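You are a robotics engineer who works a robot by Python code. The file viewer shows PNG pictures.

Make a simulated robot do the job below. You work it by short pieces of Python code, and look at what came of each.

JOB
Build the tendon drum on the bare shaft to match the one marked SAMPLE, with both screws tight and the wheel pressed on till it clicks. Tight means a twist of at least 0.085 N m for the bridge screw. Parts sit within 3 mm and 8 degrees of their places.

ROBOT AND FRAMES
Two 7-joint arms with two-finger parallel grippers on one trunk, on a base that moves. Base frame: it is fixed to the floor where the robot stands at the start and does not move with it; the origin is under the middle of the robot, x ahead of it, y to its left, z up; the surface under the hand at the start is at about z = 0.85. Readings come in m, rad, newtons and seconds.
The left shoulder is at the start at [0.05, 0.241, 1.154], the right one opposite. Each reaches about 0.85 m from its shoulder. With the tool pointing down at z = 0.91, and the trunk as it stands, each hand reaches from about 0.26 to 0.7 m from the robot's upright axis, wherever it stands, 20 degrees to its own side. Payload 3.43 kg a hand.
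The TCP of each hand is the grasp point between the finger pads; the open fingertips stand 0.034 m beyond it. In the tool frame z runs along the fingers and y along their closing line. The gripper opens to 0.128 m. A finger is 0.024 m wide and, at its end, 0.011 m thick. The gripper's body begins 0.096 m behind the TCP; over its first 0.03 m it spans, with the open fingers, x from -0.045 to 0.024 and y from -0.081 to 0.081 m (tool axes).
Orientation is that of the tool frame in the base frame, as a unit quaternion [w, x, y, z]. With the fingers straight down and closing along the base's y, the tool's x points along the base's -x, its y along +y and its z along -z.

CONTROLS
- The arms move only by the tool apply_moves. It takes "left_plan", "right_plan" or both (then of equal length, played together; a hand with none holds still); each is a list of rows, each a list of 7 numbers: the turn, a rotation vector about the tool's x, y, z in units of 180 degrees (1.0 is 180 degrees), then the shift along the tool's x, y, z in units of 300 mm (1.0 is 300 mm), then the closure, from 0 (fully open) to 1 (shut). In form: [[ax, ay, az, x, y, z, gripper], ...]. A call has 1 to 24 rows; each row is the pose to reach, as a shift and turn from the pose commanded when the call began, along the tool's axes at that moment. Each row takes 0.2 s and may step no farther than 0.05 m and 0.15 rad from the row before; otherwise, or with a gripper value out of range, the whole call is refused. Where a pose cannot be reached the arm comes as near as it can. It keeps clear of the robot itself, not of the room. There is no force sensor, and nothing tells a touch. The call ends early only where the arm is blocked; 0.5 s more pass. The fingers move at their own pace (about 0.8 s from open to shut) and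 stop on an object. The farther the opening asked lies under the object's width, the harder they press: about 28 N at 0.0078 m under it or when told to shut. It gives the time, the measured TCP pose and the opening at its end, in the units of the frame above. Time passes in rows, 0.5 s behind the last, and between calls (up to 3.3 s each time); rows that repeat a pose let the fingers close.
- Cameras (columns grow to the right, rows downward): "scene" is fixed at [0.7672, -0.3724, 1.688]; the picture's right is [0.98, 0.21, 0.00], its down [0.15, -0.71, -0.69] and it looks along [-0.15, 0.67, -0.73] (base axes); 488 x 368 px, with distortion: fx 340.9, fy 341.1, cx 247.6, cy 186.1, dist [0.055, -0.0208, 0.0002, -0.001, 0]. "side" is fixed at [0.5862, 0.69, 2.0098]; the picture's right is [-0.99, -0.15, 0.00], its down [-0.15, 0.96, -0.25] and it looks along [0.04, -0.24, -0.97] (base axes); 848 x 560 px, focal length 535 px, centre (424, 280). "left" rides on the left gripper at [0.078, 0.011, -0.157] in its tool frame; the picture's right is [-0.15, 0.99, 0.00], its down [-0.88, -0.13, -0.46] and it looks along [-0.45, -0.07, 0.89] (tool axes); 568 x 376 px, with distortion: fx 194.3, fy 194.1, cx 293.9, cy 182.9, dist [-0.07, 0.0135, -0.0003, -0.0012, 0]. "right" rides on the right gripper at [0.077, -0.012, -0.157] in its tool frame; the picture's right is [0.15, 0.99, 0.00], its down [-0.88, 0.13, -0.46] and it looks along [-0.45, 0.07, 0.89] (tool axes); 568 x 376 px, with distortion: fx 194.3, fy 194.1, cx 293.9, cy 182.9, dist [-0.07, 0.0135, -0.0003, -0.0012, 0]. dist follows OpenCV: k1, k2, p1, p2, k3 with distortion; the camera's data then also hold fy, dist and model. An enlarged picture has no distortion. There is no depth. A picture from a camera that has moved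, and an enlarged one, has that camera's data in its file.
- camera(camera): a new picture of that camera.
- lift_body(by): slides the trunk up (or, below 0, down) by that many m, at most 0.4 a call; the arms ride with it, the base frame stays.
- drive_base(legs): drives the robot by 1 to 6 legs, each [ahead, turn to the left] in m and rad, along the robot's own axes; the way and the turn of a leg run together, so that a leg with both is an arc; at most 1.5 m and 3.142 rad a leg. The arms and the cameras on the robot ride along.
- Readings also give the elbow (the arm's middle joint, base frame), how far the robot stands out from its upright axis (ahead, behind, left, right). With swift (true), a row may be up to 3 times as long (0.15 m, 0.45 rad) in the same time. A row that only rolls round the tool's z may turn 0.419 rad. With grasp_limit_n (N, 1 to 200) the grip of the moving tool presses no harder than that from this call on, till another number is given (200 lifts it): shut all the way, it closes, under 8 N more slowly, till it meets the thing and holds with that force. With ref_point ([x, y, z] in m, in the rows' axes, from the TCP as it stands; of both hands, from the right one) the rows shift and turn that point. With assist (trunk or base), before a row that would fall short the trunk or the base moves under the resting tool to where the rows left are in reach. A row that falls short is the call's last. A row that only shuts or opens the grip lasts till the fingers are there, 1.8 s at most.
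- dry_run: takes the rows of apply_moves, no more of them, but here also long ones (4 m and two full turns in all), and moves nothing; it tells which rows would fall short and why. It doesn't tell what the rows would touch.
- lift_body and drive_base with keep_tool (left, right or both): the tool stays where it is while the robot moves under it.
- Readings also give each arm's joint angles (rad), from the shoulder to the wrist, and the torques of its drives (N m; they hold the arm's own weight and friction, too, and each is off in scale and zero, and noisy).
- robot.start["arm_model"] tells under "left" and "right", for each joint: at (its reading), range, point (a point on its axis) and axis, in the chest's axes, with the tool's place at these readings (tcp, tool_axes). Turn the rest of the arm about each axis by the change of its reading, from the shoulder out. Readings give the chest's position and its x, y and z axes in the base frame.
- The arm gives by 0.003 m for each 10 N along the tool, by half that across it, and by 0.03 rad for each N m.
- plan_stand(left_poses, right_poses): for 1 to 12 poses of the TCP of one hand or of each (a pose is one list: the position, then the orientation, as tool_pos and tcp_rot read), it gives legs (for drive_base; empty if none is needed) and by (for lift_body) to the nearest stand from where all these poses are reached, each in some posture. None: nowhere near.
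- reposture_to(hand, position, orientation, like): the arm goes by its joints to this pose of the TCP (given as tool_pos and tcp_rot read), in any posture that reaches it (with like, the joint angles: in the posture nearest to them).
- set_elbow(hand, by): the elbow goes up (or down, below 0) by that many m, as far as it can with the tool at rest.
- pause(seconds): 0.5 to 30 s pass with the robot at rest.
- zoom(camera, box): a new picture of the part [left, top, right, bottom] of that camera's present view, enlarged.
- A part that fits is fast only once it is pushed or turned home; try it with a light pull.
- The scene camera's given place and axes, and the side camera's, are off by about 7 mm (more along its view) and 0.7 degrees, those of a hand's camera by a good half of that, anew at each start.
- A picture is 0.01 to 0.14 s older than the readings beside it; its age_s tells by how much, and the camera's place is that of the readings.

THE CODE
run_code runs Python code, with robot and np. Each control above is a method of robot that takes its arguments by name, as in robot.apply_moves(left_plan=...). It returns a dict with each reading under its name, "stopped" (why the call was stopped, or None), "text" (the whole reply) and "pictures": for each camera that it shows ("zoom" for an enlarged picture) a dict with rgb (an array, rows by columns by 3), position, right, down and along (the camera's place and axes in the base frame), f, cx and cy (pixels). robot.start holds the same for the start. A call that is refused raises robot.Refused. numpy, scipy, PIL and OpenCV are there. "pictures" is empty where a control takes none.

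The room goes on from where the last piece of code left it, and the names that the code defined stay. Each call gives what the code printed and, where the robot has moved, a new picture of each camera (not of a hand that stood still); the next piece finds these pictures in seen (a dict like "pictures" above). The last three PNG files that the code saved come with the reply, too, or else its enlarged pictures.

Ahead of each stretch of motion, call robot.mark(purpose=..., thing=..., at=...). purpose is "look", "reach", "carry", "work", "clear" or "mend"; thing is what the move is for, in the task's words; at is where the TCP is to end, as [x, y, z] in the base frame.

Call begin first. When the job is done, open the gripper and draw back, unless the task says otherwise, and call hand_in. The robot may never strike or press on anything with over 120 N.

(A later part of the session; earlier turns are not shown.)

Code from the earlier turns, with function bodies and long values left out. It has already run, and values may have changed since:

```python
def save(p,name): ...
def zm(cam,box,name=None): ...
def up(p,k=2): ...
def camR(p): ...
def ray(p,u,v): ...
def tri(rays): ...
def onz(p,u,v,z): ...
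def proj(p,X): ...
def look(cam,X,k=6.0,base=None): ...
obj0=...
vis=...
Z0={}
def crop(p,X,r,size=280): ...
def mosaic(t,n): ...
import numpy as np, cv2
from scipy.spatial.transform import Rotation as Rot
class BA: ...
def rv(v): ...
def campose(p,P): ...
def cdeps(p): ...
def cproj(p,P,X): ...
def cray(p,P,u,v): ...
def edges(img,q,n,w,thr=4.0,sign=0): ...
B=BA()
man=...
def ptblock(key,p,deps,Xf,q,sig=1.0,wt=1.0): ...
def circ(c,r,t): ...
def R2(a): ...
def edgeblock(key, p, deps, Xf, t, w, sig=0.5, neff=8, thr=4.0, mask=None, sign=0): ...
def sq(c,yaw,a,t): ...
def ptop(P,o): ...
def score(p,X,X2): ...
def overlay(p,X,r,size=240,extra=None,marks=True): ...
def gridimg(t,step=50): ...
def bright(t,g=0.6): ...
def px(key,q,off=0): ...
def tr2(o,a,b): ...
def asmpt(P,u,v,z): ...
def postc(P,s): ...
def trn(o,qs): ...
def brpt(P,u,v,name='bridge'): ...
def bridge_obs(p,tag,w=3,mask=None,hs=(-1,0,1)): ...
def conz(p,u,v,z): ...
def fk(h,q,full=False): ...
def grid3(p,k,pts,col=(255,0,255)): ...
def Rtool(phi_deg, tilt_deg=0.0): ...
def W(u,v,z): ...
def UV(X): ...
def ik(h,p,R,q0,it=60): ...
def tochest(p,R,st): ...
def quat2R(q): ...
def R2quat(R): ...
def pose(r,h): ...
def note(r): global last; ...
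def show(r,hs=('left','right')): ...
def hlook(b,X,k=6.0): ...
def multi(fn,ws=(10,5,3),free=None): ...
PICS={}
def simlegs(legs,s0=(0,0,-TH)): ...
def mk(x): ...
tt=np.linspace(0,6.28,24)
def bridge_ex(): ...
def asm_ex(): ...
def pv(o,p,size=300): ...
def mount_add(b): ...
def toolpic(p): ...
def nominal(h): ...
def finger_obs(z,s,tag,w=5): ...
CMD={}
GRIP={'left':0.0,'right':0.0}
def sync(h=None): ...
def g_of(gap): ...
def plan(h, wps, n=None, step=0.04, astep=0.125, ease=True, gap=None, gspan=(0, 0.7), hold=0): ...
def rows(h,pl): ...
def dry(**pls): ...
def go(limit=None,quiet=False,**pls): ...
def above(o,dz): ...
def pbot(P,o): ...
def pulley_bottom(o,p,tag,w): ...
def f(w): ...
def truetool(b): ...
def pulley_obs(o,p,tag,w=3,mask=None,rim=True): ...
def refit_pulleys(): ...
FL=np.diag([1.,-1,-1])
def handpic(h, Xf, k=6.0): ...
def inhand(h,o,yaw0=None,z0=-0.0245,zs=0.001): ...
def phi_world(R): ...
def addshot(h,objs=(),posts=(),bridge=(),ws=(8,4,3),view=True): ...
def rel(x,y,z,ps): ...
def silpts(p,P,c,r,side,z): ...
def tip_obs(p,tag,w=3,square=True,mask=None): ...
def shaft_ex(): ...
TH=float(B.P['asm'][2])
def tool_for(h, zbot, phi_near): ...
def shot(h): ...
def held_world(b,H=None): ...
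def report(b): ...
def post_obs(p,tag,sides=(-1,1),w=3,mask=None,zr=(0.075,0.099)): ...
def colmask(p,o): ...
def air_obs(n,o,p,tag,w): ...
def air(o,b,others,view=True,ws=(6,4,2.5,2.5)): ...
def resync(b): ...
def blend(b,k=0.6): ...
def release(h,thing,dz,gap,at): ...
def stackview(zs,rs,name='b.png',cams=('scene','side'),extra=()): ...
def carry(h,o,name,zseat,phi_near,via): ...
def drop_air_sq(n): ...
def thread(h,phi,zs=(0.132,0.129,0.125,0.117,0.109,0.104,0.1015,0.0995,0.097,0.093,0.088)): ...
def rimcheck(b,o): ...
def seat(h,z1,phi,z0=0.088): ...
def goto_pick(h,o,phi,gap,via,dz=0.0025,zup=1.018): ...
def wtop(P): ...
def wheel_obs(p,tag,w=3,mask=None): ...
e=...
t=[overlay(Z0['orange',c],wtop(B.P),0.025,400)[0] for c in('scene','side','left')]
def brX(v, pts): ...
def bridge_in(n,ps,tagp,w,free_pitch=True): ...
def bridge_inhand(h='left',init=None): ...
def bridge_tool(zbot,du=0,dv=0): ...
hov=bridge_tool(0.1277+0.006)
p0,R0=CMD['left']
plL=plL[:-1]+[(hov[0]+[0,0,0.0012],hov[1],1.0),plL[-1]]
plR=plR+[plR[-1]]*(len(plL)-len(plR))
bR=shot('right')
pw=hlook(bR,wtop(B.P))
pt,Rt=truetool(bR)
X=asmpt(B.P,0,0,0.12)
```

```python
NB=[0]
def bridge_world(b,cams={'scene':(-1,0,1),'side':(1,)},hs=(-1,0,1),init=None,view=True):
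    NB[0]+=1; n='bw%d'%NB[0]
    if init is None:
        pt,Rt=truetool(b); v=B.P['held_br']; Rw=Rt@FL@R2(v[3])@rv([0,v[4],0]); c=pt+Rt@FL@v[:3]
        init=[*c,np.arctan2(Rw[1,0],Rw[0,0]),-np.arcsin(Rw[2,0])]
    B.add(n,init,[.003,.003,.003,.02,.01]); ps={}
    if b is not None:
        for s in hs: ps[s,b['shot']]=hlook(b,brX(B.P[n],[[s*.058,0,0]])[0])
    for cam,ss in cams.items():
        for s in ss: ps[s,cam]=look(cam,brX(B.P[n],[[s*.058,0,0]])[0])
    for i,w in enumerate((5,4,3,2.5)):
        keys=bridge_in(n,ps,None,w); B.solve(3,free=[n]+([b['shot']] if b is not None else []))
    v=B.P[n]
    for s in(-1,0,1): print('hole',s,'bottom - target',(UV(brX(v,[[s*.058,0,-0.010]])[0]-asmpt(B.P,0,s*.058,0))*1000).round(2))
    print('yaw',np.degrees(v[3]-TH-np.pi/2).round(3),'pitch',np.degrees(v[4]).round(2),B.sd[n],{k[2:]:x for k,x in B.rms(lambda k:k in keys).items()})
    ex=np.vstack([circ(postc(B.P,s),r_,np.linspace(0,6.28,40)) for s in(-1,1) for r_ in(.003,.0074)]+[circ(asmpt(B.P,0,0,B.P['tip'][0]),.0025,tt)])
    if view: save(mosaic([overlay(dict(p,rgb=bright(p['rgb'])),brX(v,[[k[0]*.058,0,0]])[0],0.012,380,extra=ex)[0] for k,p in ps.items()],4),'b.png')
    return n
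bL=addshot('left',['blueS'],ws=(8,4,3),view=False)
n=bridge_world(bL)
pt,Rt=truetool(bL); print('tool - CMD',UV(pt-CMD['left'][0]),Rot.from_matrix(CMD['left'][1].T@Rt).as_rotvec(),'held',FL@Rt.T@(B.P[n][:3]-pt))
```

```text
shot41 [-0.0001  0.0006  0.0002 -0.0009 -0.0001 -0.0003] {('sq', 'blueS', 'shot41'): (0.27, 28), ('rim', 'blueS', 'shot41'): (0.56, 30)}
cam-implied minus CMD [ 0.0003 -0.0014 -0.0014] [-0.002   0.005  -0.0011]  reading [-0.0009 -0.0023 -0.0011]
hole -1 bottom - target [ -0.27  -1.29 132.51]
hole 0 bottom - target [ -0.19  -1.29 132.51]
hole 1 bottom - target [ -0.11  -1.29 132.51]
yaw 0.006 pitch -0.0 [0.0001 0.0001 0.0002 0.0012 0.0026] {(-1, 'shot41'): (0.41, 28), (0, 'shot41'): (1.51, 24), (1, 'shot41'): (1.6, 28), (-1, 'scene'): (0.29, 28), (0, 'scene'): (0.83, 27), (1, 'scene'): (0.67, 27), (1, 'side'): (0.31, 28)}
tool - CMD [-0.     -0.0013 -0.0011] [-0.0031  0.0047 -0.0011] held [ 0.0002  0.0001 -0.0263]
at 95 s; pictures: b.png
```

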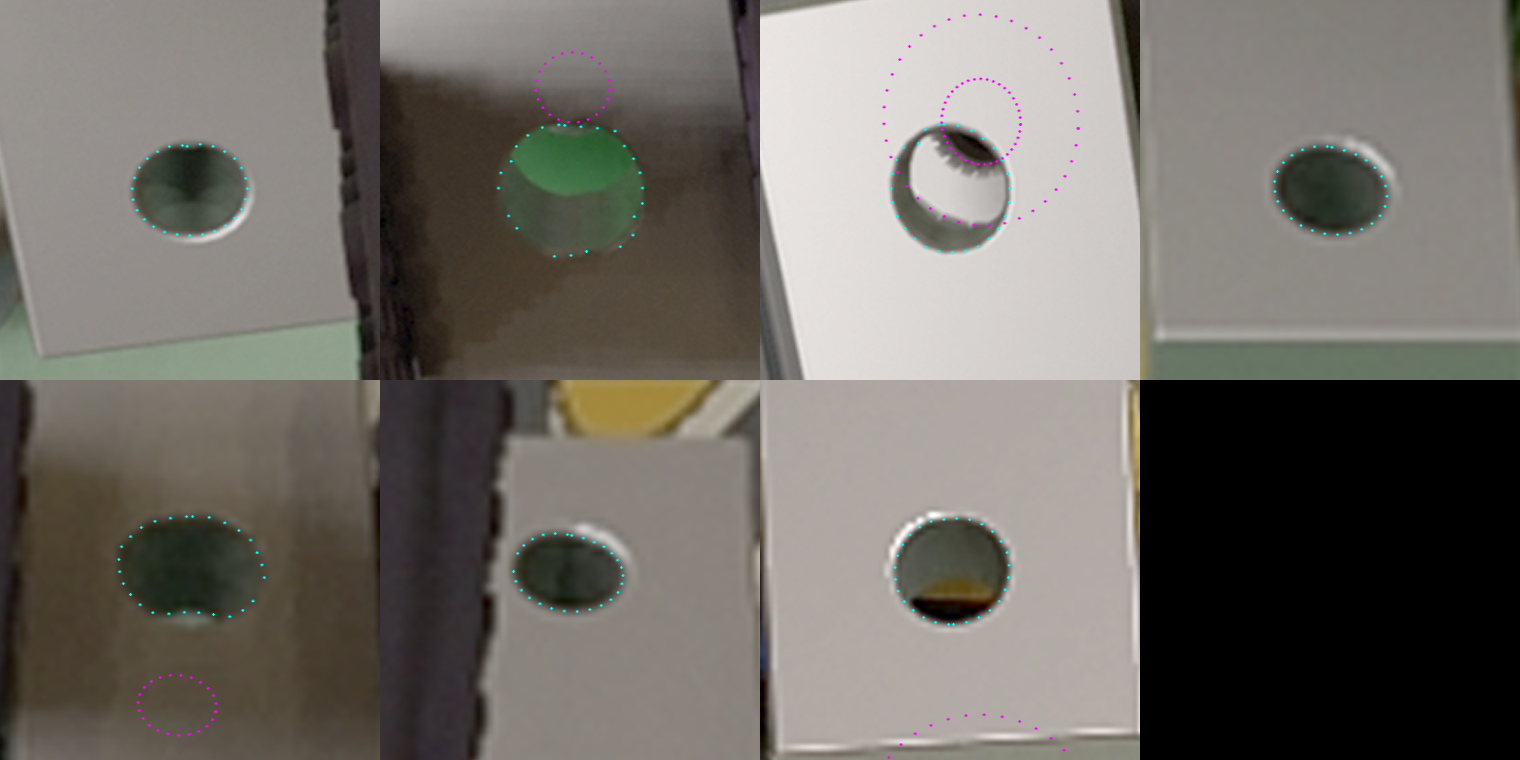

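```python
for k in [k for k in B.blocks if k[0]=='bih']: B.blocks.pop(k)
p0,R0=CMD['left']; zb=0.1325
d=W(0.00017,0.00115,0); R1=rv([0,0,np.radians(0.07)])@R0
plL=[(p0+d+[0,0,z-zb],R1,1.0) for z in(0.1315,0.129,0.1265,0.123,0.117,0.111,0.107,0.1058)]
blend(bR,0.5); tgtR=above('orange',0.003)
plR=[(tgtR,Rtool(185),GRIP['right'])]+[(tgtR,Rtool(185),1.0)]*7
r=go(left=plL,right=plR,limit=20)
bL=addshot('left',['blueS'],ws=(8,4,3),view=False)
n=bridge_world(bL,hs=(-1,1),cams={'scene':(-1,1),'side':(1,)})
```

```text
t 97.2 stopped None
left uvz [0.7484 0.0628 0.992 ] phi 89.79 zaxis [ 0.0041 -0.0019 -1.    ] gap 0.0238 
   q [1.66, 0.288, -1.457, 1.311, 1.614, -1.724, -0.265] tau [14.52, 2.66, 6.03, 0.58, -0.01, -0.54, 0.0]
right uvz [ 0.5369 -0.2028  0.8863] phi 184.84 zaxis [-0.0017  0.0041 -1.    ] gap 0.031 
   q [1.733, 1.014, -1.861, 2.077, -1.562, 1.396, -2.454] tau [11.04, -0.73, 5.32, -0.42, 0.06, 0.02, 0.13]
   err [-0.0016 -0.0018  0.0005] [-0.0041  0.0016  0.001 ]
   err [-0.0019 -0.0012  0.0009] [-0.0043  0.0014  0.0029]
shot42 [ 0.0001 -0.0002 -0.      0.0002  0.      0.0001] {('sq', 'blueS', 'shot42'): (0.31, 28), ('rim', 'blueS', 'shot42'): (0.75, 30)}
cam-implied minus CMD [-0.0007 -0.0004 -0.0004] [-0.0037  0.0023  0.    ]  reading [-0.0016 -0.0018  0.0005]
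hole -1 bottom - target [ -0.46   0.51 106.33]
hole 0 bottom - target [ -0.44   0.51 106.43]
hole 1 bottom - target [ -0.43   0.51 106.53]
yaw 0.067 pitch -0.1 [0.0001 0.0001 0.0002 0.0012 0.0028] {(-1, 'shot42'): (0.21, 28), (1, 'shot42'): (1.38, 28), (-1, 'scene'): (0.43, 28), (1, 'scene'): (0.66, 28), (1, 'side'): (0.34, 27)}
at 97 s; pictures: scene, right, left, side, b.png
```

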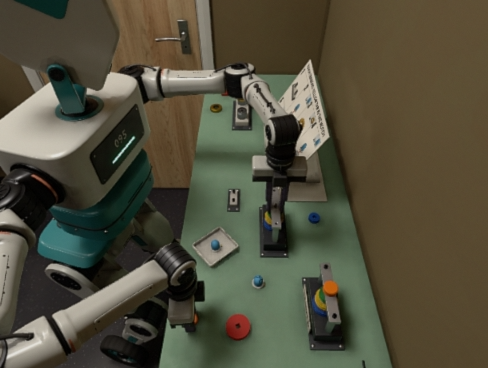

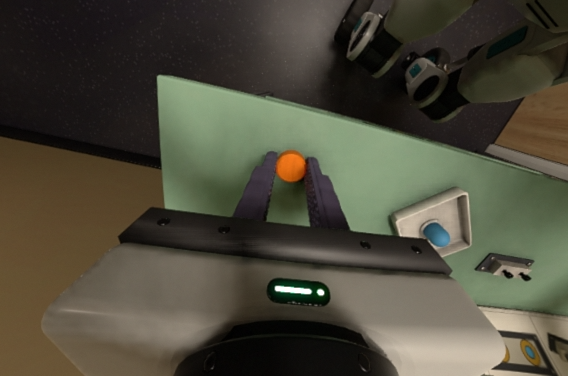

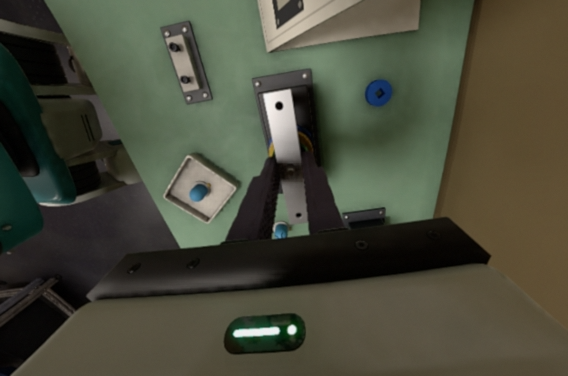

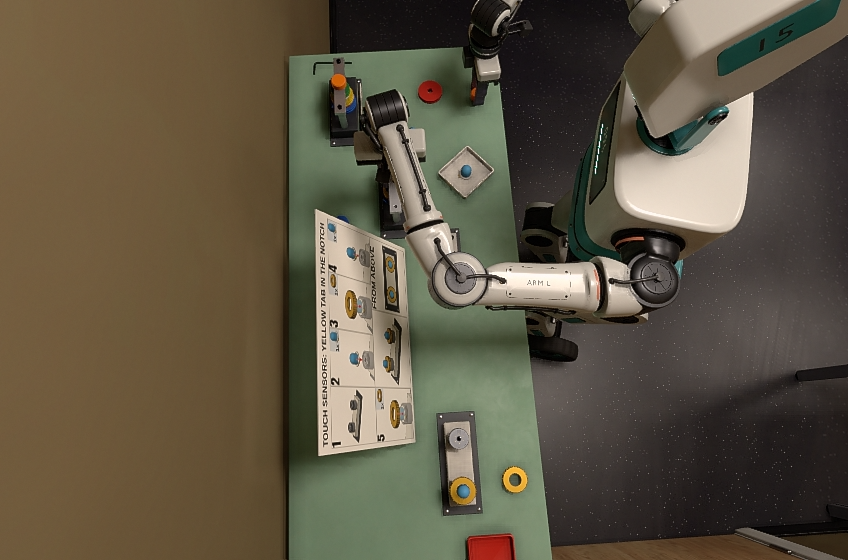

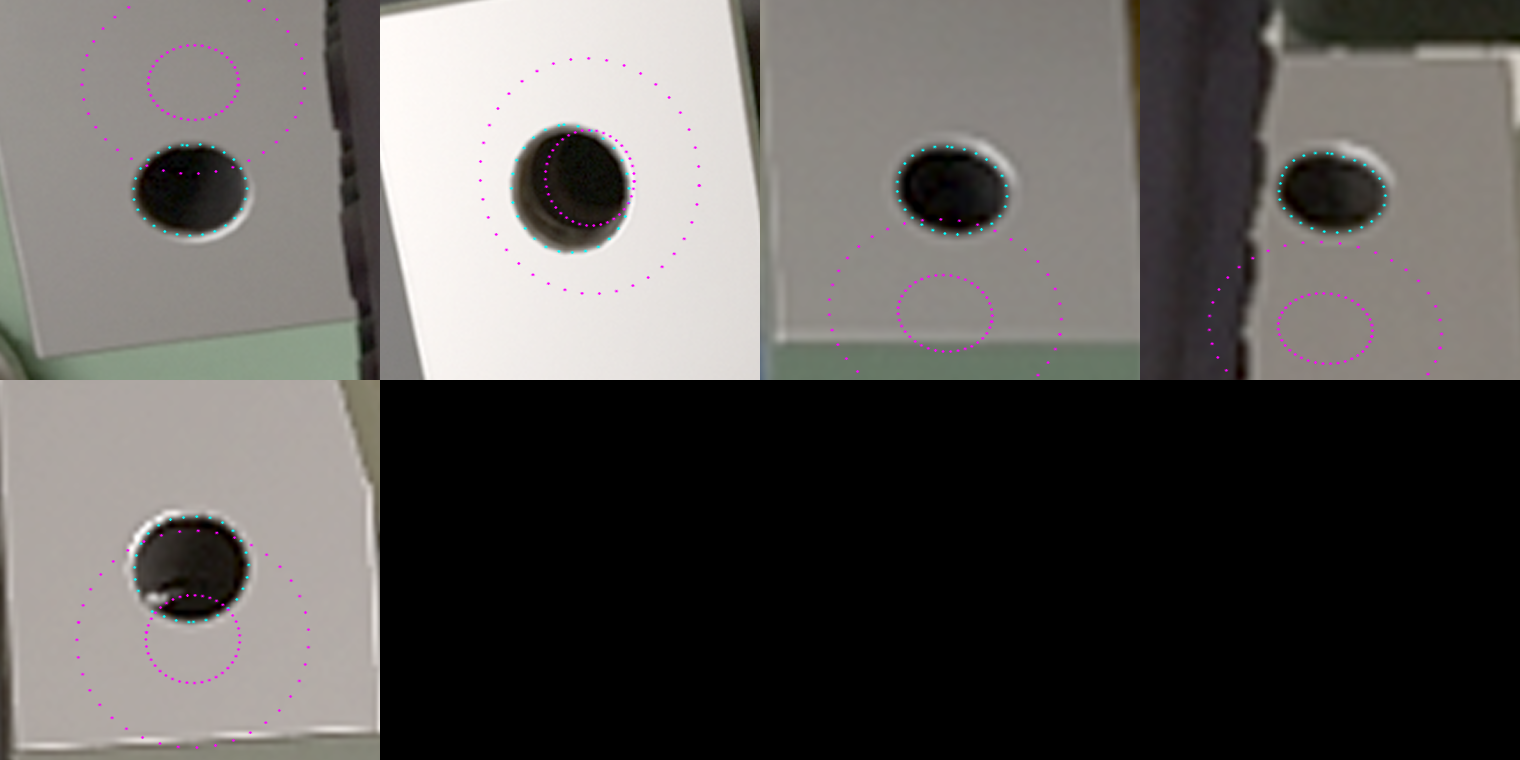

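```python
for k in [k for k in B.blocks if k[0]=='bih']: B.blocks.pop(k)
WH0=None
def wheel_inhand(h='right'):
    n='held_w'; v=B.P[n].copy() if n in B.P else np.array([0,0,-0.021]); B.add(n,v,[.005,.005,.002]); p=handpic(h,v); D=B.P['wdim']
    for w in(9,5,3):
        edgeblock(('iw',1),p,[n],lambda P,t:circ(P[n],D[2],t),np.linspace(0,6.2,30),min(w,4),sig=1.0,thr=1.5)
        edgeblock(('iw',2),p,[n],lambda P,t:circ(P[n]-[0,0,D[3]],D[1],t),np.pi+np.linspace(-1.1,1.1,20),w,sig=0.7)
        edgeblock(('iw',3),p,[n],lambda P,t:circ(P[n]-[0,0,D[0]],D[1],t),np.linspace(-1.0,1.0,20),w,sig=0.7)
        ks=[('iw',i) for i in(1,2,3)]; B.solve(3,free=[n],only=ks)
    print('wheel in hand',B.P[n]*1000,B.sd[n],B.rms(lambda k:k in ks))
    for k in ks: B.blocks.pop(k,None)
    return overlay(p,B.P[n],0.024,500)[0]
bR=shot('right'); t1=wheel_inhand()
p0,R0=CMD['left']; d=W(0.00055,-0.0007,0)
plR=plan('right',[(CMD['right'][0]+[0,0,0.04],Rtool(183)),(W(0.58,-0.19,1.05),Rtool(162))],step=0.035)
plL=[(p0+d+[0,0,-z],R0,1.0) for z in(0.0003,0.001,0.002,0.0027)]
robot.mark(purpose='carry',thing='bridge',at=(p0+d-[0,0,0.0027]).tolist())
r=go(left=plL,right=plR,limit=20)
bR=shot('right'); t2=wheel_inhand(); save(np.hstack([t1,t2]),'a.png')
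bL=addshot('left',['blueS'],ws=(8,4,3),view=False)
n=bridge_world(bL,hs=(-1,1),cams={'scene':(-1,1),'side':(1,)})
```

```text
wheel in hand [ -0.576    0.0934 -20.8858] [0.0001 0.0001 0.0003] {('iw', 1): (0.39, 28), ('iw', 2): (0.25, 20), ('iw', 3): (0.31, 20)}
t 99.0 stopped None
left uvz [0.7487 0.0611 0.9888] phi 89.88 zaxis [ 0.0016  0.0013 -1.    ] gap 0.0238 
   q [1.651, 0.284, -1.461, 1.309, 1.609, -1.719, -0.264] tau [15.4, 1.63, 6.03, 0.41, 0.02, 0.06, -0.08]
right uvz [ 0.5781 -0.1896  1.0491] phi 161.97 zaxis [ 0.001   0.0039 -1.    ] gap 0.031 
   q [1.995, 0.859, -1.676, 1.845, -1.244, 1.702, -2.11] tau [12.35, -1.15, 6.35, -2.06, 0.05, -0.07, 0.09]
   err [-0.0018 -0.0028 -0.    ] [-0.0015  0.0047 -0.0006]
   err [-0.0019  0.0004 -0.0009] [-0.004   0.0002  0.0005]
wheel in hand [ -0.6877   0.107  -21.3091] [0.0001 0.0001 0.0003] {('iw', 1): (0.39, 29), ('iw', 2): (0.33, 20), ('iw', 3): (0.28, 20)}
shot45 [-0.0004 -0.0007 -0.0008  0.0008 -0.0011  0.0005] {('sq', 'blueS', 'shot45'): (0.17, 28), ('rim', 'blueS', 'shot45'): (0.47, 30)}
cam-implied minus CMD [-0.0006 -0.001  -0.0017] [-0.003   0.0055 -0.0003]  reading [-0.0018 -0.0028 -0.    ]
hole -1 bottom - target [ -0.38  -0.38 103.28]
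hole 0 bottom - target [ -0.35  -0.38 103.43]
hole 1 bottom - target [ -0.33  -0.38 103.57]
yaw 0.053 pitch -0.14 [0.0001 0.0001 0.0002 0.0012 0.0028] {(-1, 'shot45'): (0.45, 28), (1, 'shot45'): (1.4, 28), (-1, 'scene'): (0.55, 28), (1, 'scene'): (0.61, 28), (1, 'side'): (0.37, 28)}
at 99 s; pictures: scene, right, side, a.png, b.png
```

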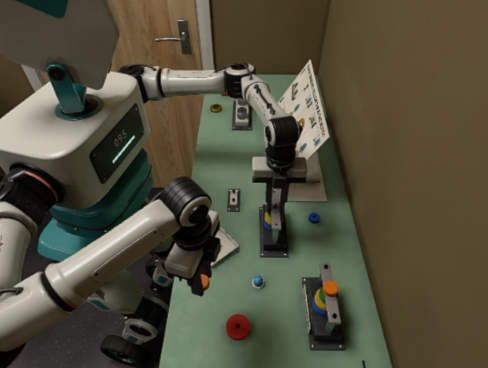

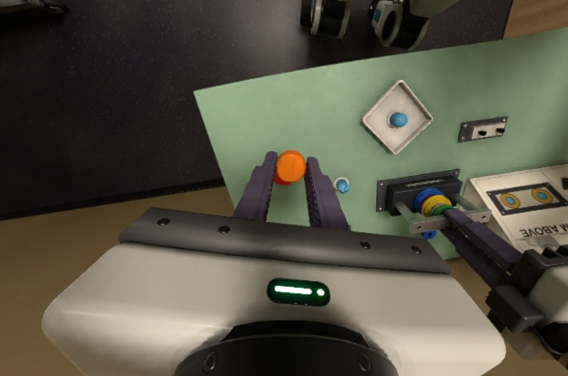

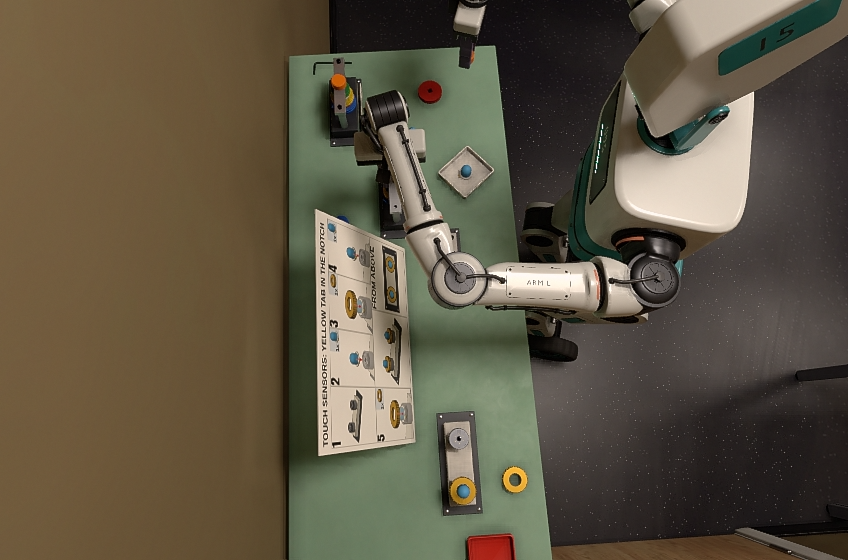

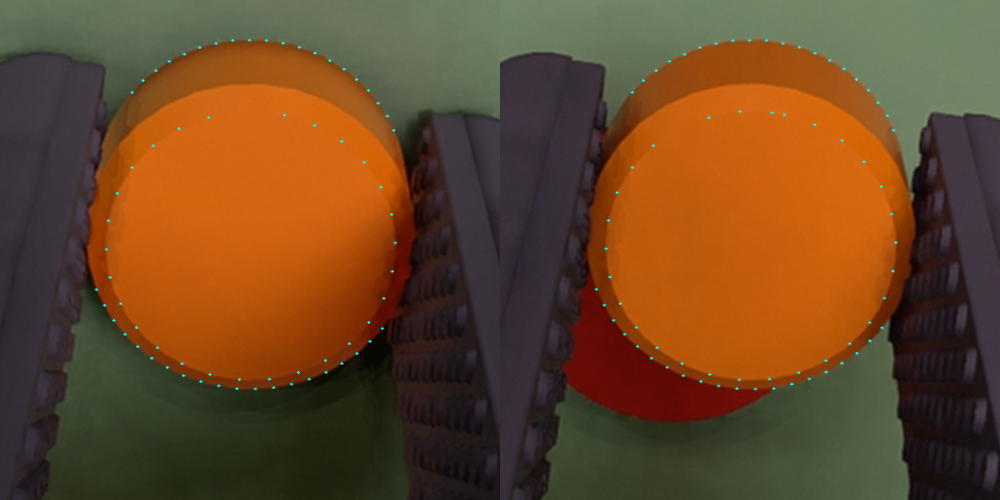

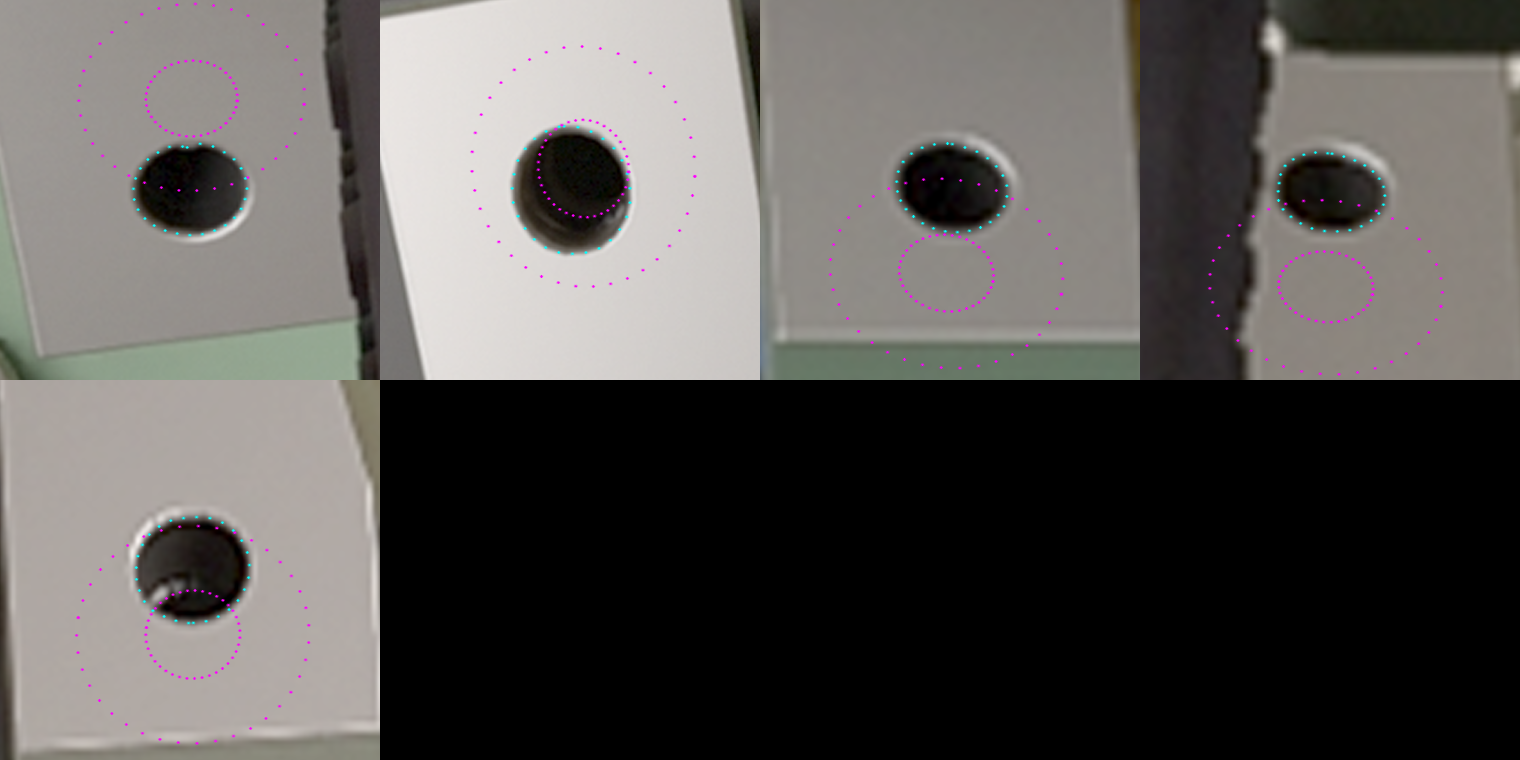

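```python
for k in [k for k in B.blocks if k[0]=='bih']: B.blocks.pop(k)
SP={'side':look('side',[0.5765,0.3135,0.87]),'scene':look('scene',[0.5765,0.3135,0.87])}
for k,p in PICS.items():
    if k[0]=='screws': SP[k[1]]=p
SP[bL['shot']]=hlook(bL,[0.5765,0.3135,0.87])
print(SP.keys())
B.add('sc1',[0.5806,0.2961],0.003); B.add('sc2',[0.5729,0.3313],0.003); B.add('sdim',[0.0262,0.005,0.006],[.002,.0003,.0005])
def stop_(P,n): return np.array([*P[n],P['zt'][0]+P['sdim'][0]])
def screw_obs(n,p,tag,w,cf=None,deps=None,parts=(1,2,3)):
    cf=cf or (lambda P:stop_(P,n)); deps=deps or [n,'zt','sdim']
    oc,_=campose(p,B.P); c=cf(B.P); a=np.arctan2(c[1]-oc[1],c[0]-oc[0])
    if 1 in parts: edgeblock(('s1',n,tag),p,deps,lambda P,t:circ(cf(P)-[0,0,0.0005],P['sdim'][1],t),a+np.linspace(-1.55,1.55,20),w,sig=0.7,neff=6,thr=6)
    if 2 in parts: edgeblock(('s2',n,tag),p,deps,lambda P,t:circ(cf(P)-[0,0,P['sdim'][2]],P['sdim'][1],t),a+np.pi+np.r_[np.linspace(-1.55,-0.9,6),np.linspace(0.9,1.55,6)],w,sig=0.7,neff=4,thr=6)
for w in(7,4,3,2.5):
    for n in('sc1','sc2'):
        for tag,p in SP.items(): screw_obs(n,p,tag,w if tag not in('side','scene') else min(w,3))
    B.solve(3,free=['sc1','sc2','sdim'])
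for k in('sc1','sc2','sdim'): print(k,B.P[k],B.sd[k])
print(UV(stop_(B.P,'sc1')),UV(stop_(B.P,'sc2')),B.rms(lambda k:k[0] in('s1','s2')))
save(mosaic([overlay(dict(p,rgb=bright(p['rgb'],.5)),stop_(B.P,n)-[0,0,.004],0.012,320)[0] for n in('sc1','sc2') for p in SP.values()],5),'a.png')
```

```text
dict_keys(['side', 'scene', 'shot21', 'shot26', 'shot45'])
sc1 [0.5802 0.2961] [0. 0.]
sc2 [0.5726 0.3312] [0. 0.]
sdim [0.0267 0.0048 0.0062] [0.0001 0.     0.0001]
[0.63   0.1657 0.8751] [0.63   0.2017 0.8751] {('s1', 'sc1', 'side'): (0.3, 13), ('s2', 'sc1', 'side'): (0.3, 6), ('s1', 'sc1', 'scene'): (0.23, 20), ('s2', 'sc1', 'scene'): (0.67, 12), ('s1', 'sc1', 'shot21'): (1.47, 20), ('s2', 'sc1', 'shot21'): (0.73, 12), ('s1', 'sc1', 'shot26'): (0.92, 20), ('s2', 'sc1', 'shot26'): (1.38, 12), ('s1', 'sc1', 'shot45'): (1.69, 20), ('s2', 'sc1', 'shot45'): (0.87, 12), ('s1', 'sc2', 'side'): (1.14, 7), ('s2', 'sc2', 'side'): (1.4, 1), ('s1', 'sc2', 'scene'): (0.35, 20), ('s2', 'sc2', 'scene'): (0.71, 12), ('s1', 'sc2', 'shot21'): (1.02, 18), ('s2', 'sc2', 'shot21'): (0.63, 12), ('s1', 'sc2', 'shot26'): (1.18, 20), ('s2', 'sc2', 'shot26'): (1.51, 12), ('s1', 'sc2', 'shot45'): (2.05, 20), ('s2', 'sc2', 'shot45'): (1.31, 12)}
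at 99 s; pictures: a.png
```

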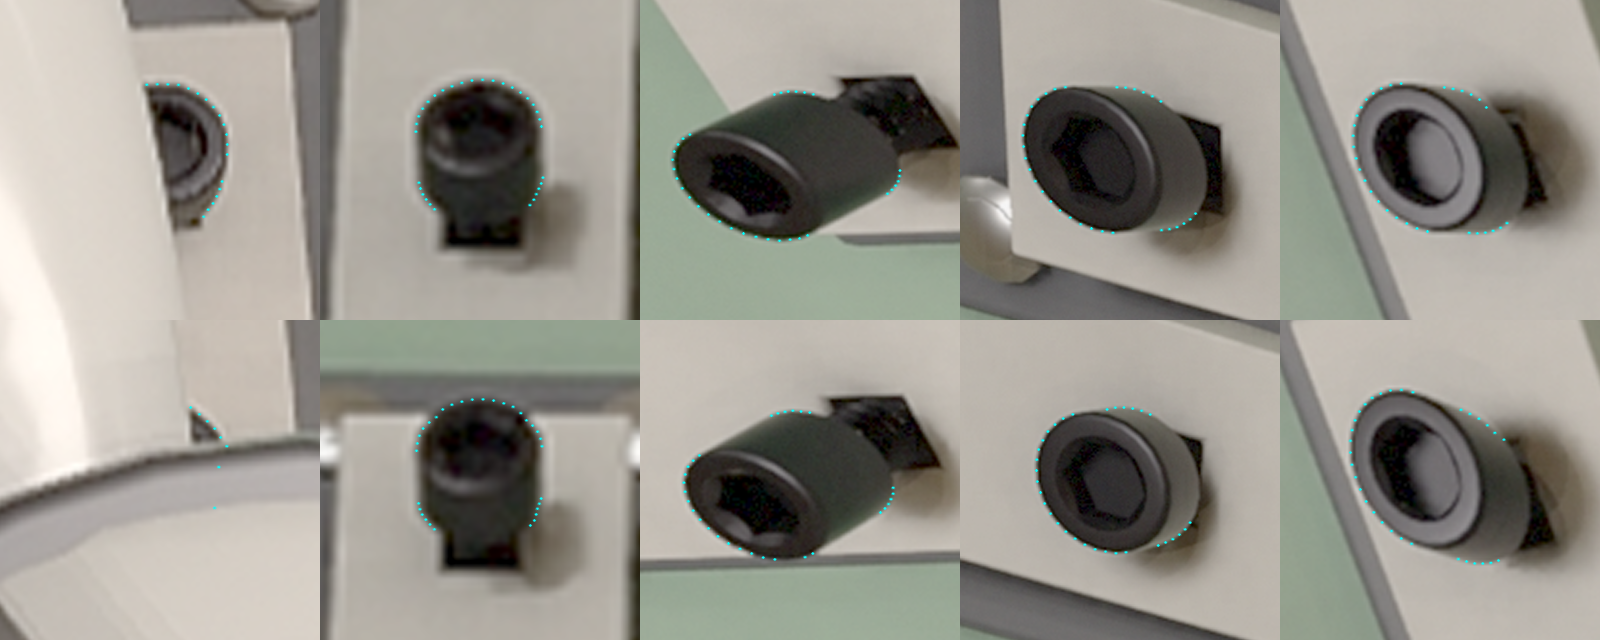

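```python
for k in [k for k in B.blocks if k[0] in('s1','s2') and k[2]=='side']: B.blocks.pop(k)
r=release('left','bridge',0,0.036,[*CMD['left'][0][:2],1.025])
bL=addshot('left',['blueS'],ws=(8,4,3),view=False); blend(bL,0.6)
def screw_grasp(n,dz=0.0): return np.array([*B.P[n],B.P['zt'][0]+B.P['sdim'][0]-0.006+0.034+dz])
def goto_screw(n,phi,zup=1.025,via=(0.70,0.11,1.03)):
    h='left'; p0,R0=CMD[h]; up_=p0.copy(); up_[2]=zup; ph0=np.degrees(phi_world(R0)-TH)%360; R=Rtool(phi)
    if ph0>330: ph0-=360
    g=screw_grasp(n)
    pl=plan(h,[(up_,R0),(W(*via),Rtool(ph0+(phi-ph0)*0.45)),(g+[0,0,0.035],R),(g+[0,0,0.003],R)],gap=0.024,gspan=(0.3,0.6),step=0.035,astep=0.135)
    return pl+[(g+[0,0,0.0005],R,pl[-1][2]),(g,R,pl[-1][2])]
pl=goto_screw('sc1',195); print(np.array([UV(a[0]) for a in pl]).round(3)); dry(left=pl)
```

```text
shot46 [-0.0003 -0.0008 -0.0007  0.0008 -0.0011  0.0005] {('sq', 'blueS', 'shot46'): (0.25, 28), ('rim', 'blueS', 'shot46'): (0.74, 30)}
cam-implied minus CMD [-0.0006 -0.001  -0.0016] [-0.003   0.0055 -0.0003]  reading [-0.0017 -0.003  -0.    ]
[[0.75  0.063 1.   ]
 [0.75  0.063 1.023]
 [0.749 0.064 1.026]
 [0.745 0.068 1.027]
 [0.739 0.074 1.028]
 [0.732 0.081 1.029]
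 [0.723 0.089 1.03 ]
 [0.714 0.097 1.03 ]
 [0.706 0.105 1.03 ]
 [0.698 0.112 1.03 ]
 [0.69  0.118 1.028]
 [0.68  0.126 1.023]
 [0.67  0.134 1.016]
 [0.66  0.142 1.007]
 [0.651 0.15  0.996]
 [0.643 0.156 0.984]
 [0.636 0.161 0.969]
 [0.632 0.165 0.954]
 [0.63  0.166 0.938]
 [0.63  0.166 0.917]
 [0.63  0.166 0.906]
 [0.63  0.166 0.904]
 [0.63  0.166 0.903]]
23 rows: every row is in reach
at 100 s; pictures: scene, left, side, 372_zoom.png
```

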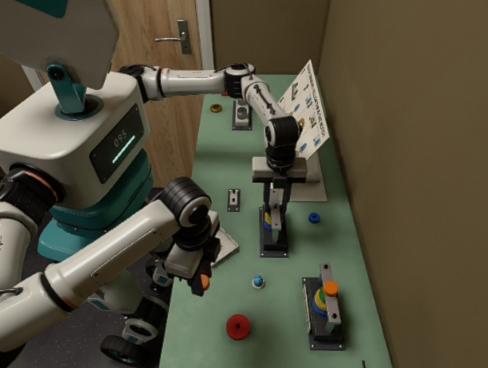

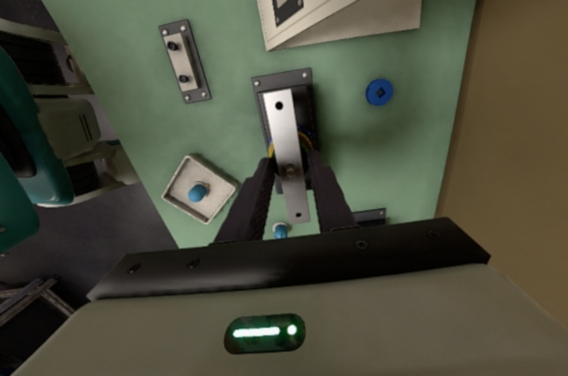

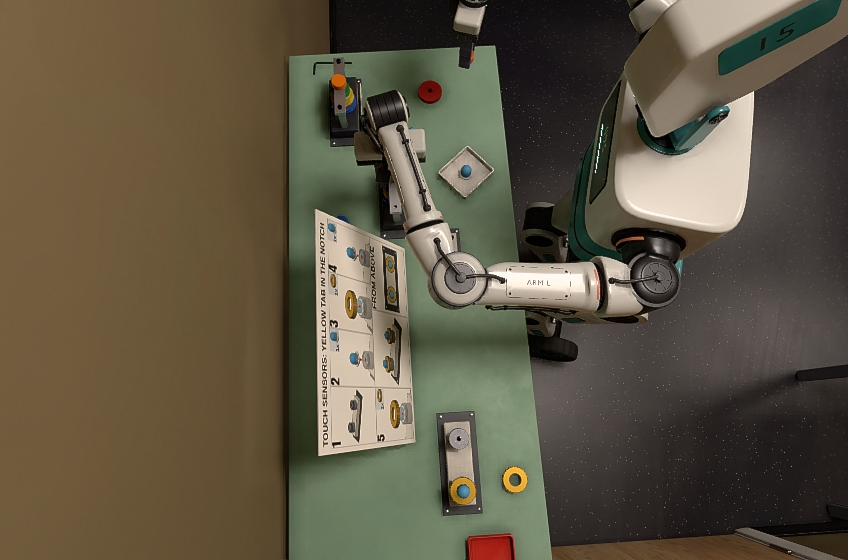

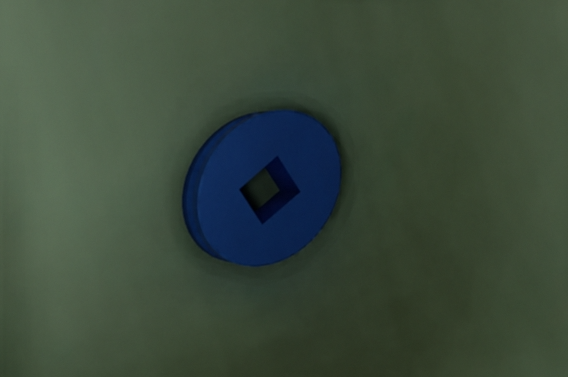

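```python
robot.mark(purpose='reach',thing='first bridge screw',at=screw_grasp('sc1').tolist())
r=go(left=pl)
def screw_shot(n,others=()):
    b=shot('left'); s=b['shot']; ps={m:hlook(b,stop_(B.P,m)) for m in (n,)+tuple(others)}
    for w in(14,7,4,3):
        for m,p in ps.items(): screw_obs(m,p,s,w)
        B.solve(3,free=[s])
    pt,Rt=truetool(b); print('head top in tool',(Rt.T@(stop_(B.P,n)-pt)*1000).round(2),B.P[s],B.rms(lambda k:k[-1]==s))
    print('tool-CMD',UV(pt-CMD['left'][0]),Rot.from_matrix(CMD['left'][1].T@Rt).as_rotvec())
    save(overlay(dict(ps[n],rgb=bright(ps[n]['rgb'])),stop_(B.P,n),0.02,600)[0],'a.png'); return b
b=screw_shot('sc1')
v=B.P[n] if False else None
nb=bridge_world(None,cams={'scene':(-1,1),'side':(-1,1)},init=[*asmpt(B.P,0,0,0.114),TH+np.pi/2,0])
for k in [k for k in B.blocks if k[0]=='bih']: B.blocks.pop(k)
```

```text
t 104.6 stopped None
left uvz [0.6281 0.1654 0.9017] phi 194.66 zaxis [-0.002 -0.002 -1.   ] gap 0.0234 
   q [1.566, 0.688, -1.609, 2.072, 1.55, -1.534, 1.918] tau [10.99, 1.54, 5.8, 0.84, -0.01, 0.01, -0.01]
   err [-0.0019 -0.0004 -0.0014] [0.0015 0.0024 0.0059]
head top in tool [-2.09 -0.14 28.06] [ 0.      0.      0.     -0.      0.0001  0.0001] {('s1', 'sc1', 'shot47'): (0.16, 20), ('s2', 'sc1', 'shot47'): (1.55, 10)}
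tool-CMD [-0.002  -0.0003  0.0001] [0.0027 0.0017 0.0057]
hole -1 bottom - target [ -0.38  -0.43 103.5 ]
hole 0 bottom - target [ -0.37  -0.43 103.5 ]
hole 1 bottom - target [ -0.36  -0.43 103.51]
yaw 0.074 pitch -0.0 [0.0001 0.0001 0.0002 0.0017 0.0028] {(-1, 'scene'): (0.49, 28), (1, 'scene'): (0.54, 28), (-1, 'side'): (0.25, 26), (1, 'side'): (0.22, 28)}
at 105 s; pictures: scene, left, side, a.png, b.png
```

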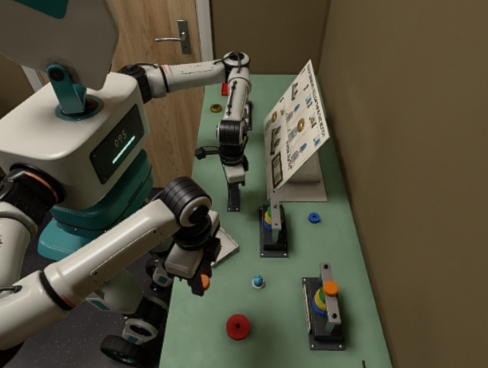

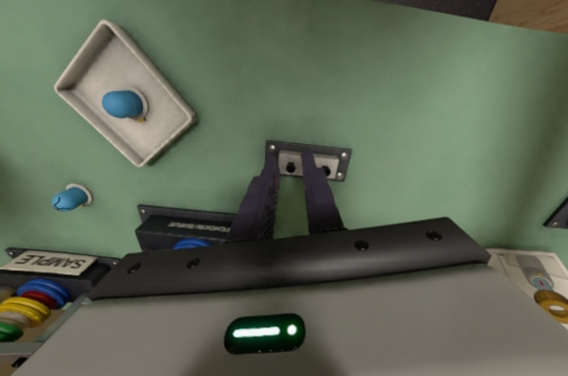

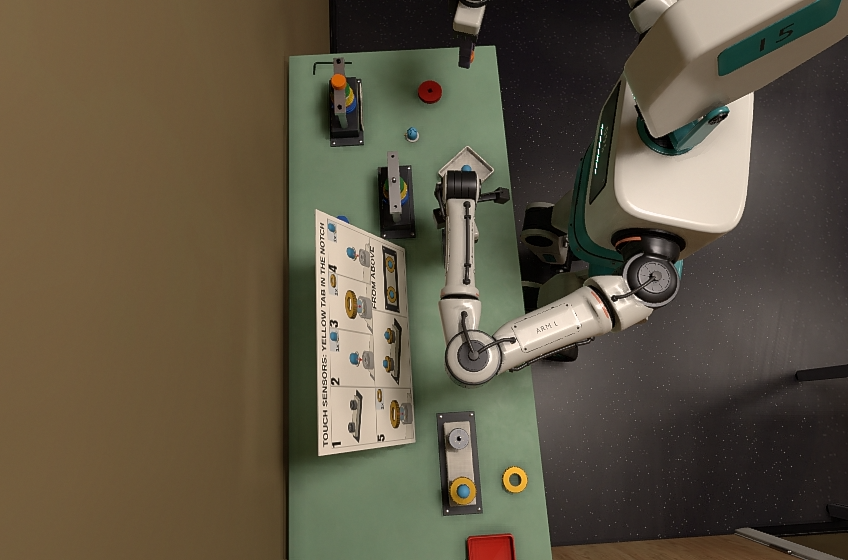

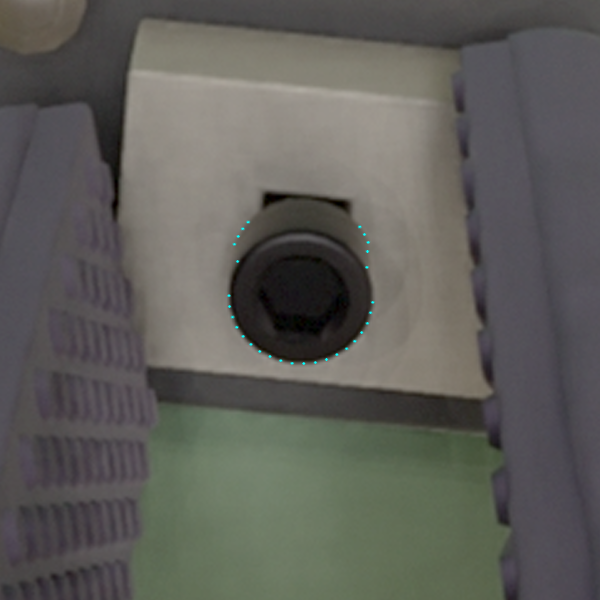

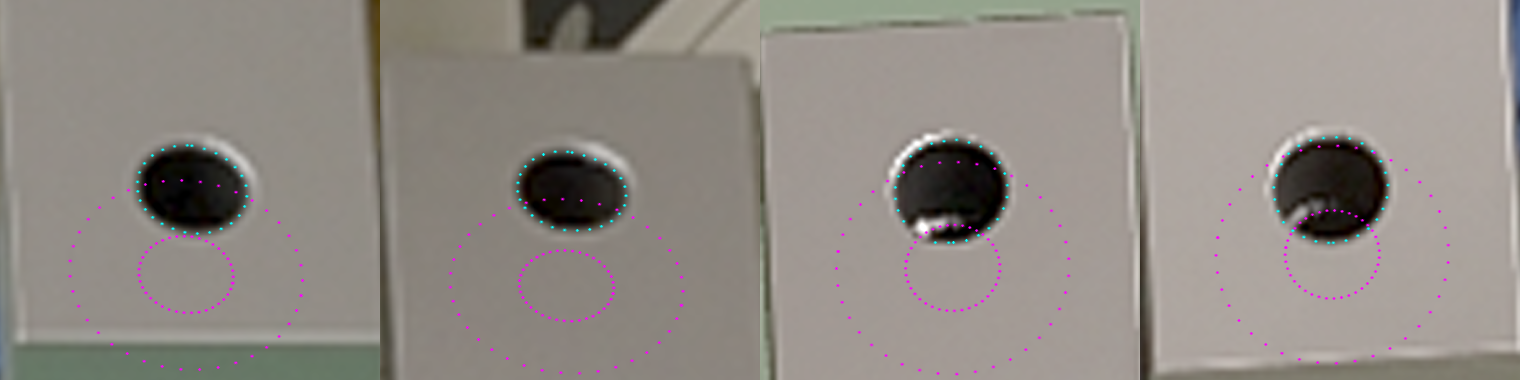

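```python
blend(b,0.9)
g=screw_grasp('sc1',0.0002); R=Rtool(195)
r=go(left=[(g,R,GRIP['left']),(g,R,GRIP['left']),(g,R,1.0)],limit=15)
def screw_inhand():
    n='held_s'; v=np.array([0,0,-0.028]); B.add(n,v,[.005,.005,.0007]); p=handpic('left',v); D=B.P['sdim']
    for w in(9,5,3):
        edgeblock(('is',1),p,[n],lambda P,t:circ(P[n]-[0,0,.0005],0.0049,t),np.pi+np.linspace(-1.0,1.0,20),w,sig=0.7)
        edgeblock(('is',2),p,[n],lambda P,t:circ(P[n]-[0,0,D[2]],0.0049,t),np.linspace(-0.9,0.9,16),w,sig=1.0,neff=3)
        ks=[('is',i) for i in(1,2)]; B.solve(3,free=[n],only=ks)
    print('screw in hand',B.P[n]*1000,B.sd[n],B.rms(lambda k:k in ks))
    for k in ks: B.blocks.pop(k,None)
    return overlay(dict(p,rgb=bright(p['rgb'],.5)),B.P[n],0.016,500)[0]
b=shot('left'); save(screw_inhand(),'a.png')
```

```text
t 106.2 stopped None
left uvz [0.6288 0.1658 0.9032] phi 195.36 zaxis [ 0.0001 -0.002  -1.    ] gap 0.0089 
   q [1.567, 0.688, -1.606, 2.065, 1.552, -1.538, 1.92] tau [11.41, 1.63, 5.8, 0.83, -0.03, -0.06, -0.06]
   err [-0.0012 -0.0001 -0.0001] [ 0.0019  0.0005 -0.0062]
screw in hand [  0.2632  -0.0949 -27.8711] [0.0003 0.0001 0.0007] {('is', 1): (0.57, 17), ('is', 2): (1.42, 13)}
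at 106 s; pictures: scene, left, side, a.png
```

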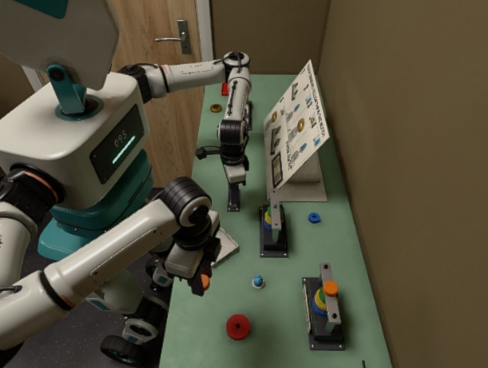

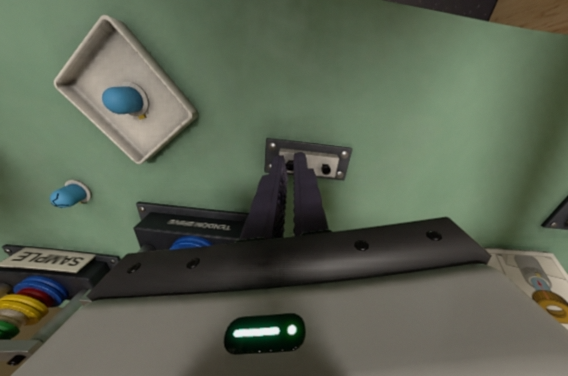

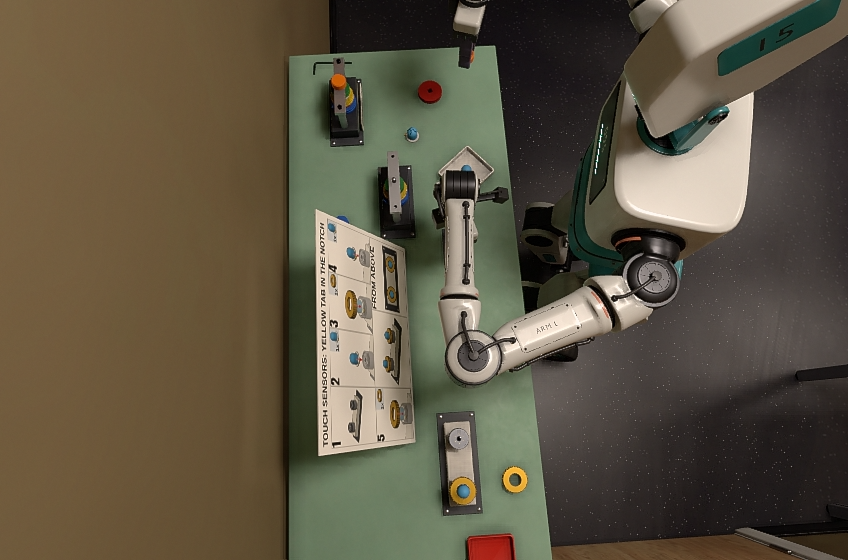

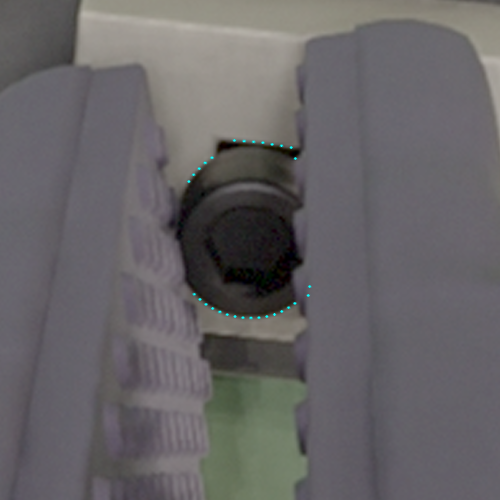

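```python
def screw_tool(s,ztop,phi,du=0,dv=0):
    # tool pose with the head's top at ztop above the bench, on the axis of post s
    R=Rtool(phi); return asmpt(B.P,du,s*.058+dv,ztop)-R@(FL@B.P['held_s']),R
def carry_screw(s,phi,ztop,via):
    p0,R0=CMD['left']; hov=screw_tool(s,ztop,phi); ph0=np.degrees(phi_world(R0)-TH)%360
    pl=[(p0+[0,0,z],R0,1.0) for z in(0.004,0.012)]
    save_=CMD['left']; CMD['left']=pl[-1][:2]
    pl+=plan('left',[(p0+[0,0,0.035],R0),(W(*via),Rtool(ph0+(phi-ph0)*0.55)),(hov[0]+[0,0,0.008],hov[1]),(hov[0]+[0,0,0.002],hov[1])],step=0.035,astep=0.135)
    CMD['left']=save_
    return pl+[(*hov,1.0)]
pl=carry_screw(1,265,0.114+0.028,(0.68,0.14,1.015)); print(np.array([UV(a[0]) for a in pl]).round(3)); dry(left=pl)
robot.mark(purpose='carry',thing='first bridge screw',at=screw_tool(1,0.126,265)[0].tolist())
r=go(left=pl)
bL=shot('left'); t0=screw_inhand(); bR=shot('right')
X=asmpt(B.P,0,0.058,0.125)
ex=np.vstack([circ(asmpt(B.P,0,0.058,z),r_,tt) for z,r_ in((0.114,.0036),(0.142,.005),(0.136,.005),(0.120,.003))])
save(mosaic([t0]+[overlay(dict(p,rgb=bright(p['rgb'],.55)),X,0.025,500,extra=ex)[0] for p in(hlook(bL,X),hlook(bR,X),look('scene',X),look('side',X))],3),'a.png')
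```

```text
[[0.63  0.166 0.907]
 [0.63  0.166 0.915]
 [0.63  0.166 0.926]
 [0.63  0.166 0.944]
 [0.633 0.164 0.962]
 [0.64  0.159 0.978]
 [0.649 0.154 0.991]
 [0.659 0.149 1.002]
 [0.671 0.143 1.011]
 [0.682 0.14  1.016]
 [0.696 0.135 1.019]
 [0.715 0.131 1.022]
 [0.733 0.126 1.024]
 [0.746 0.123 1.026]
 [0.75  0.122 1.026]
 [0.75  0.122 1.02 ]
 [0.75  0.122 1.018]]
17 rows: every row is in reach
t 109.9 stopped None
left uvz [0.7494 0.1213 1.0186] phi 265.0 zaxis [ 0.0048  0.0036 -1.    ] gap 0.0088 
   q [1.792, 0.463, -1.562, 1.449, 1.751, -1.702, 2.759] tau [14.1, 1.84, 5.81, -0.23, -0.06, 0.04, 0.04]
   err [-0.0006 -0.0007  0.0005] [ 0.0045 -0.004   0.0001]
screw in hand [  0.0923   0.0243 -28.2484] [0.0003 0.0001 0.0007] {('is', 1): (1.07, 17), ('is', 2): (1.09, 10)}
at 110 s; pictures: scene, left, side, a.png
```

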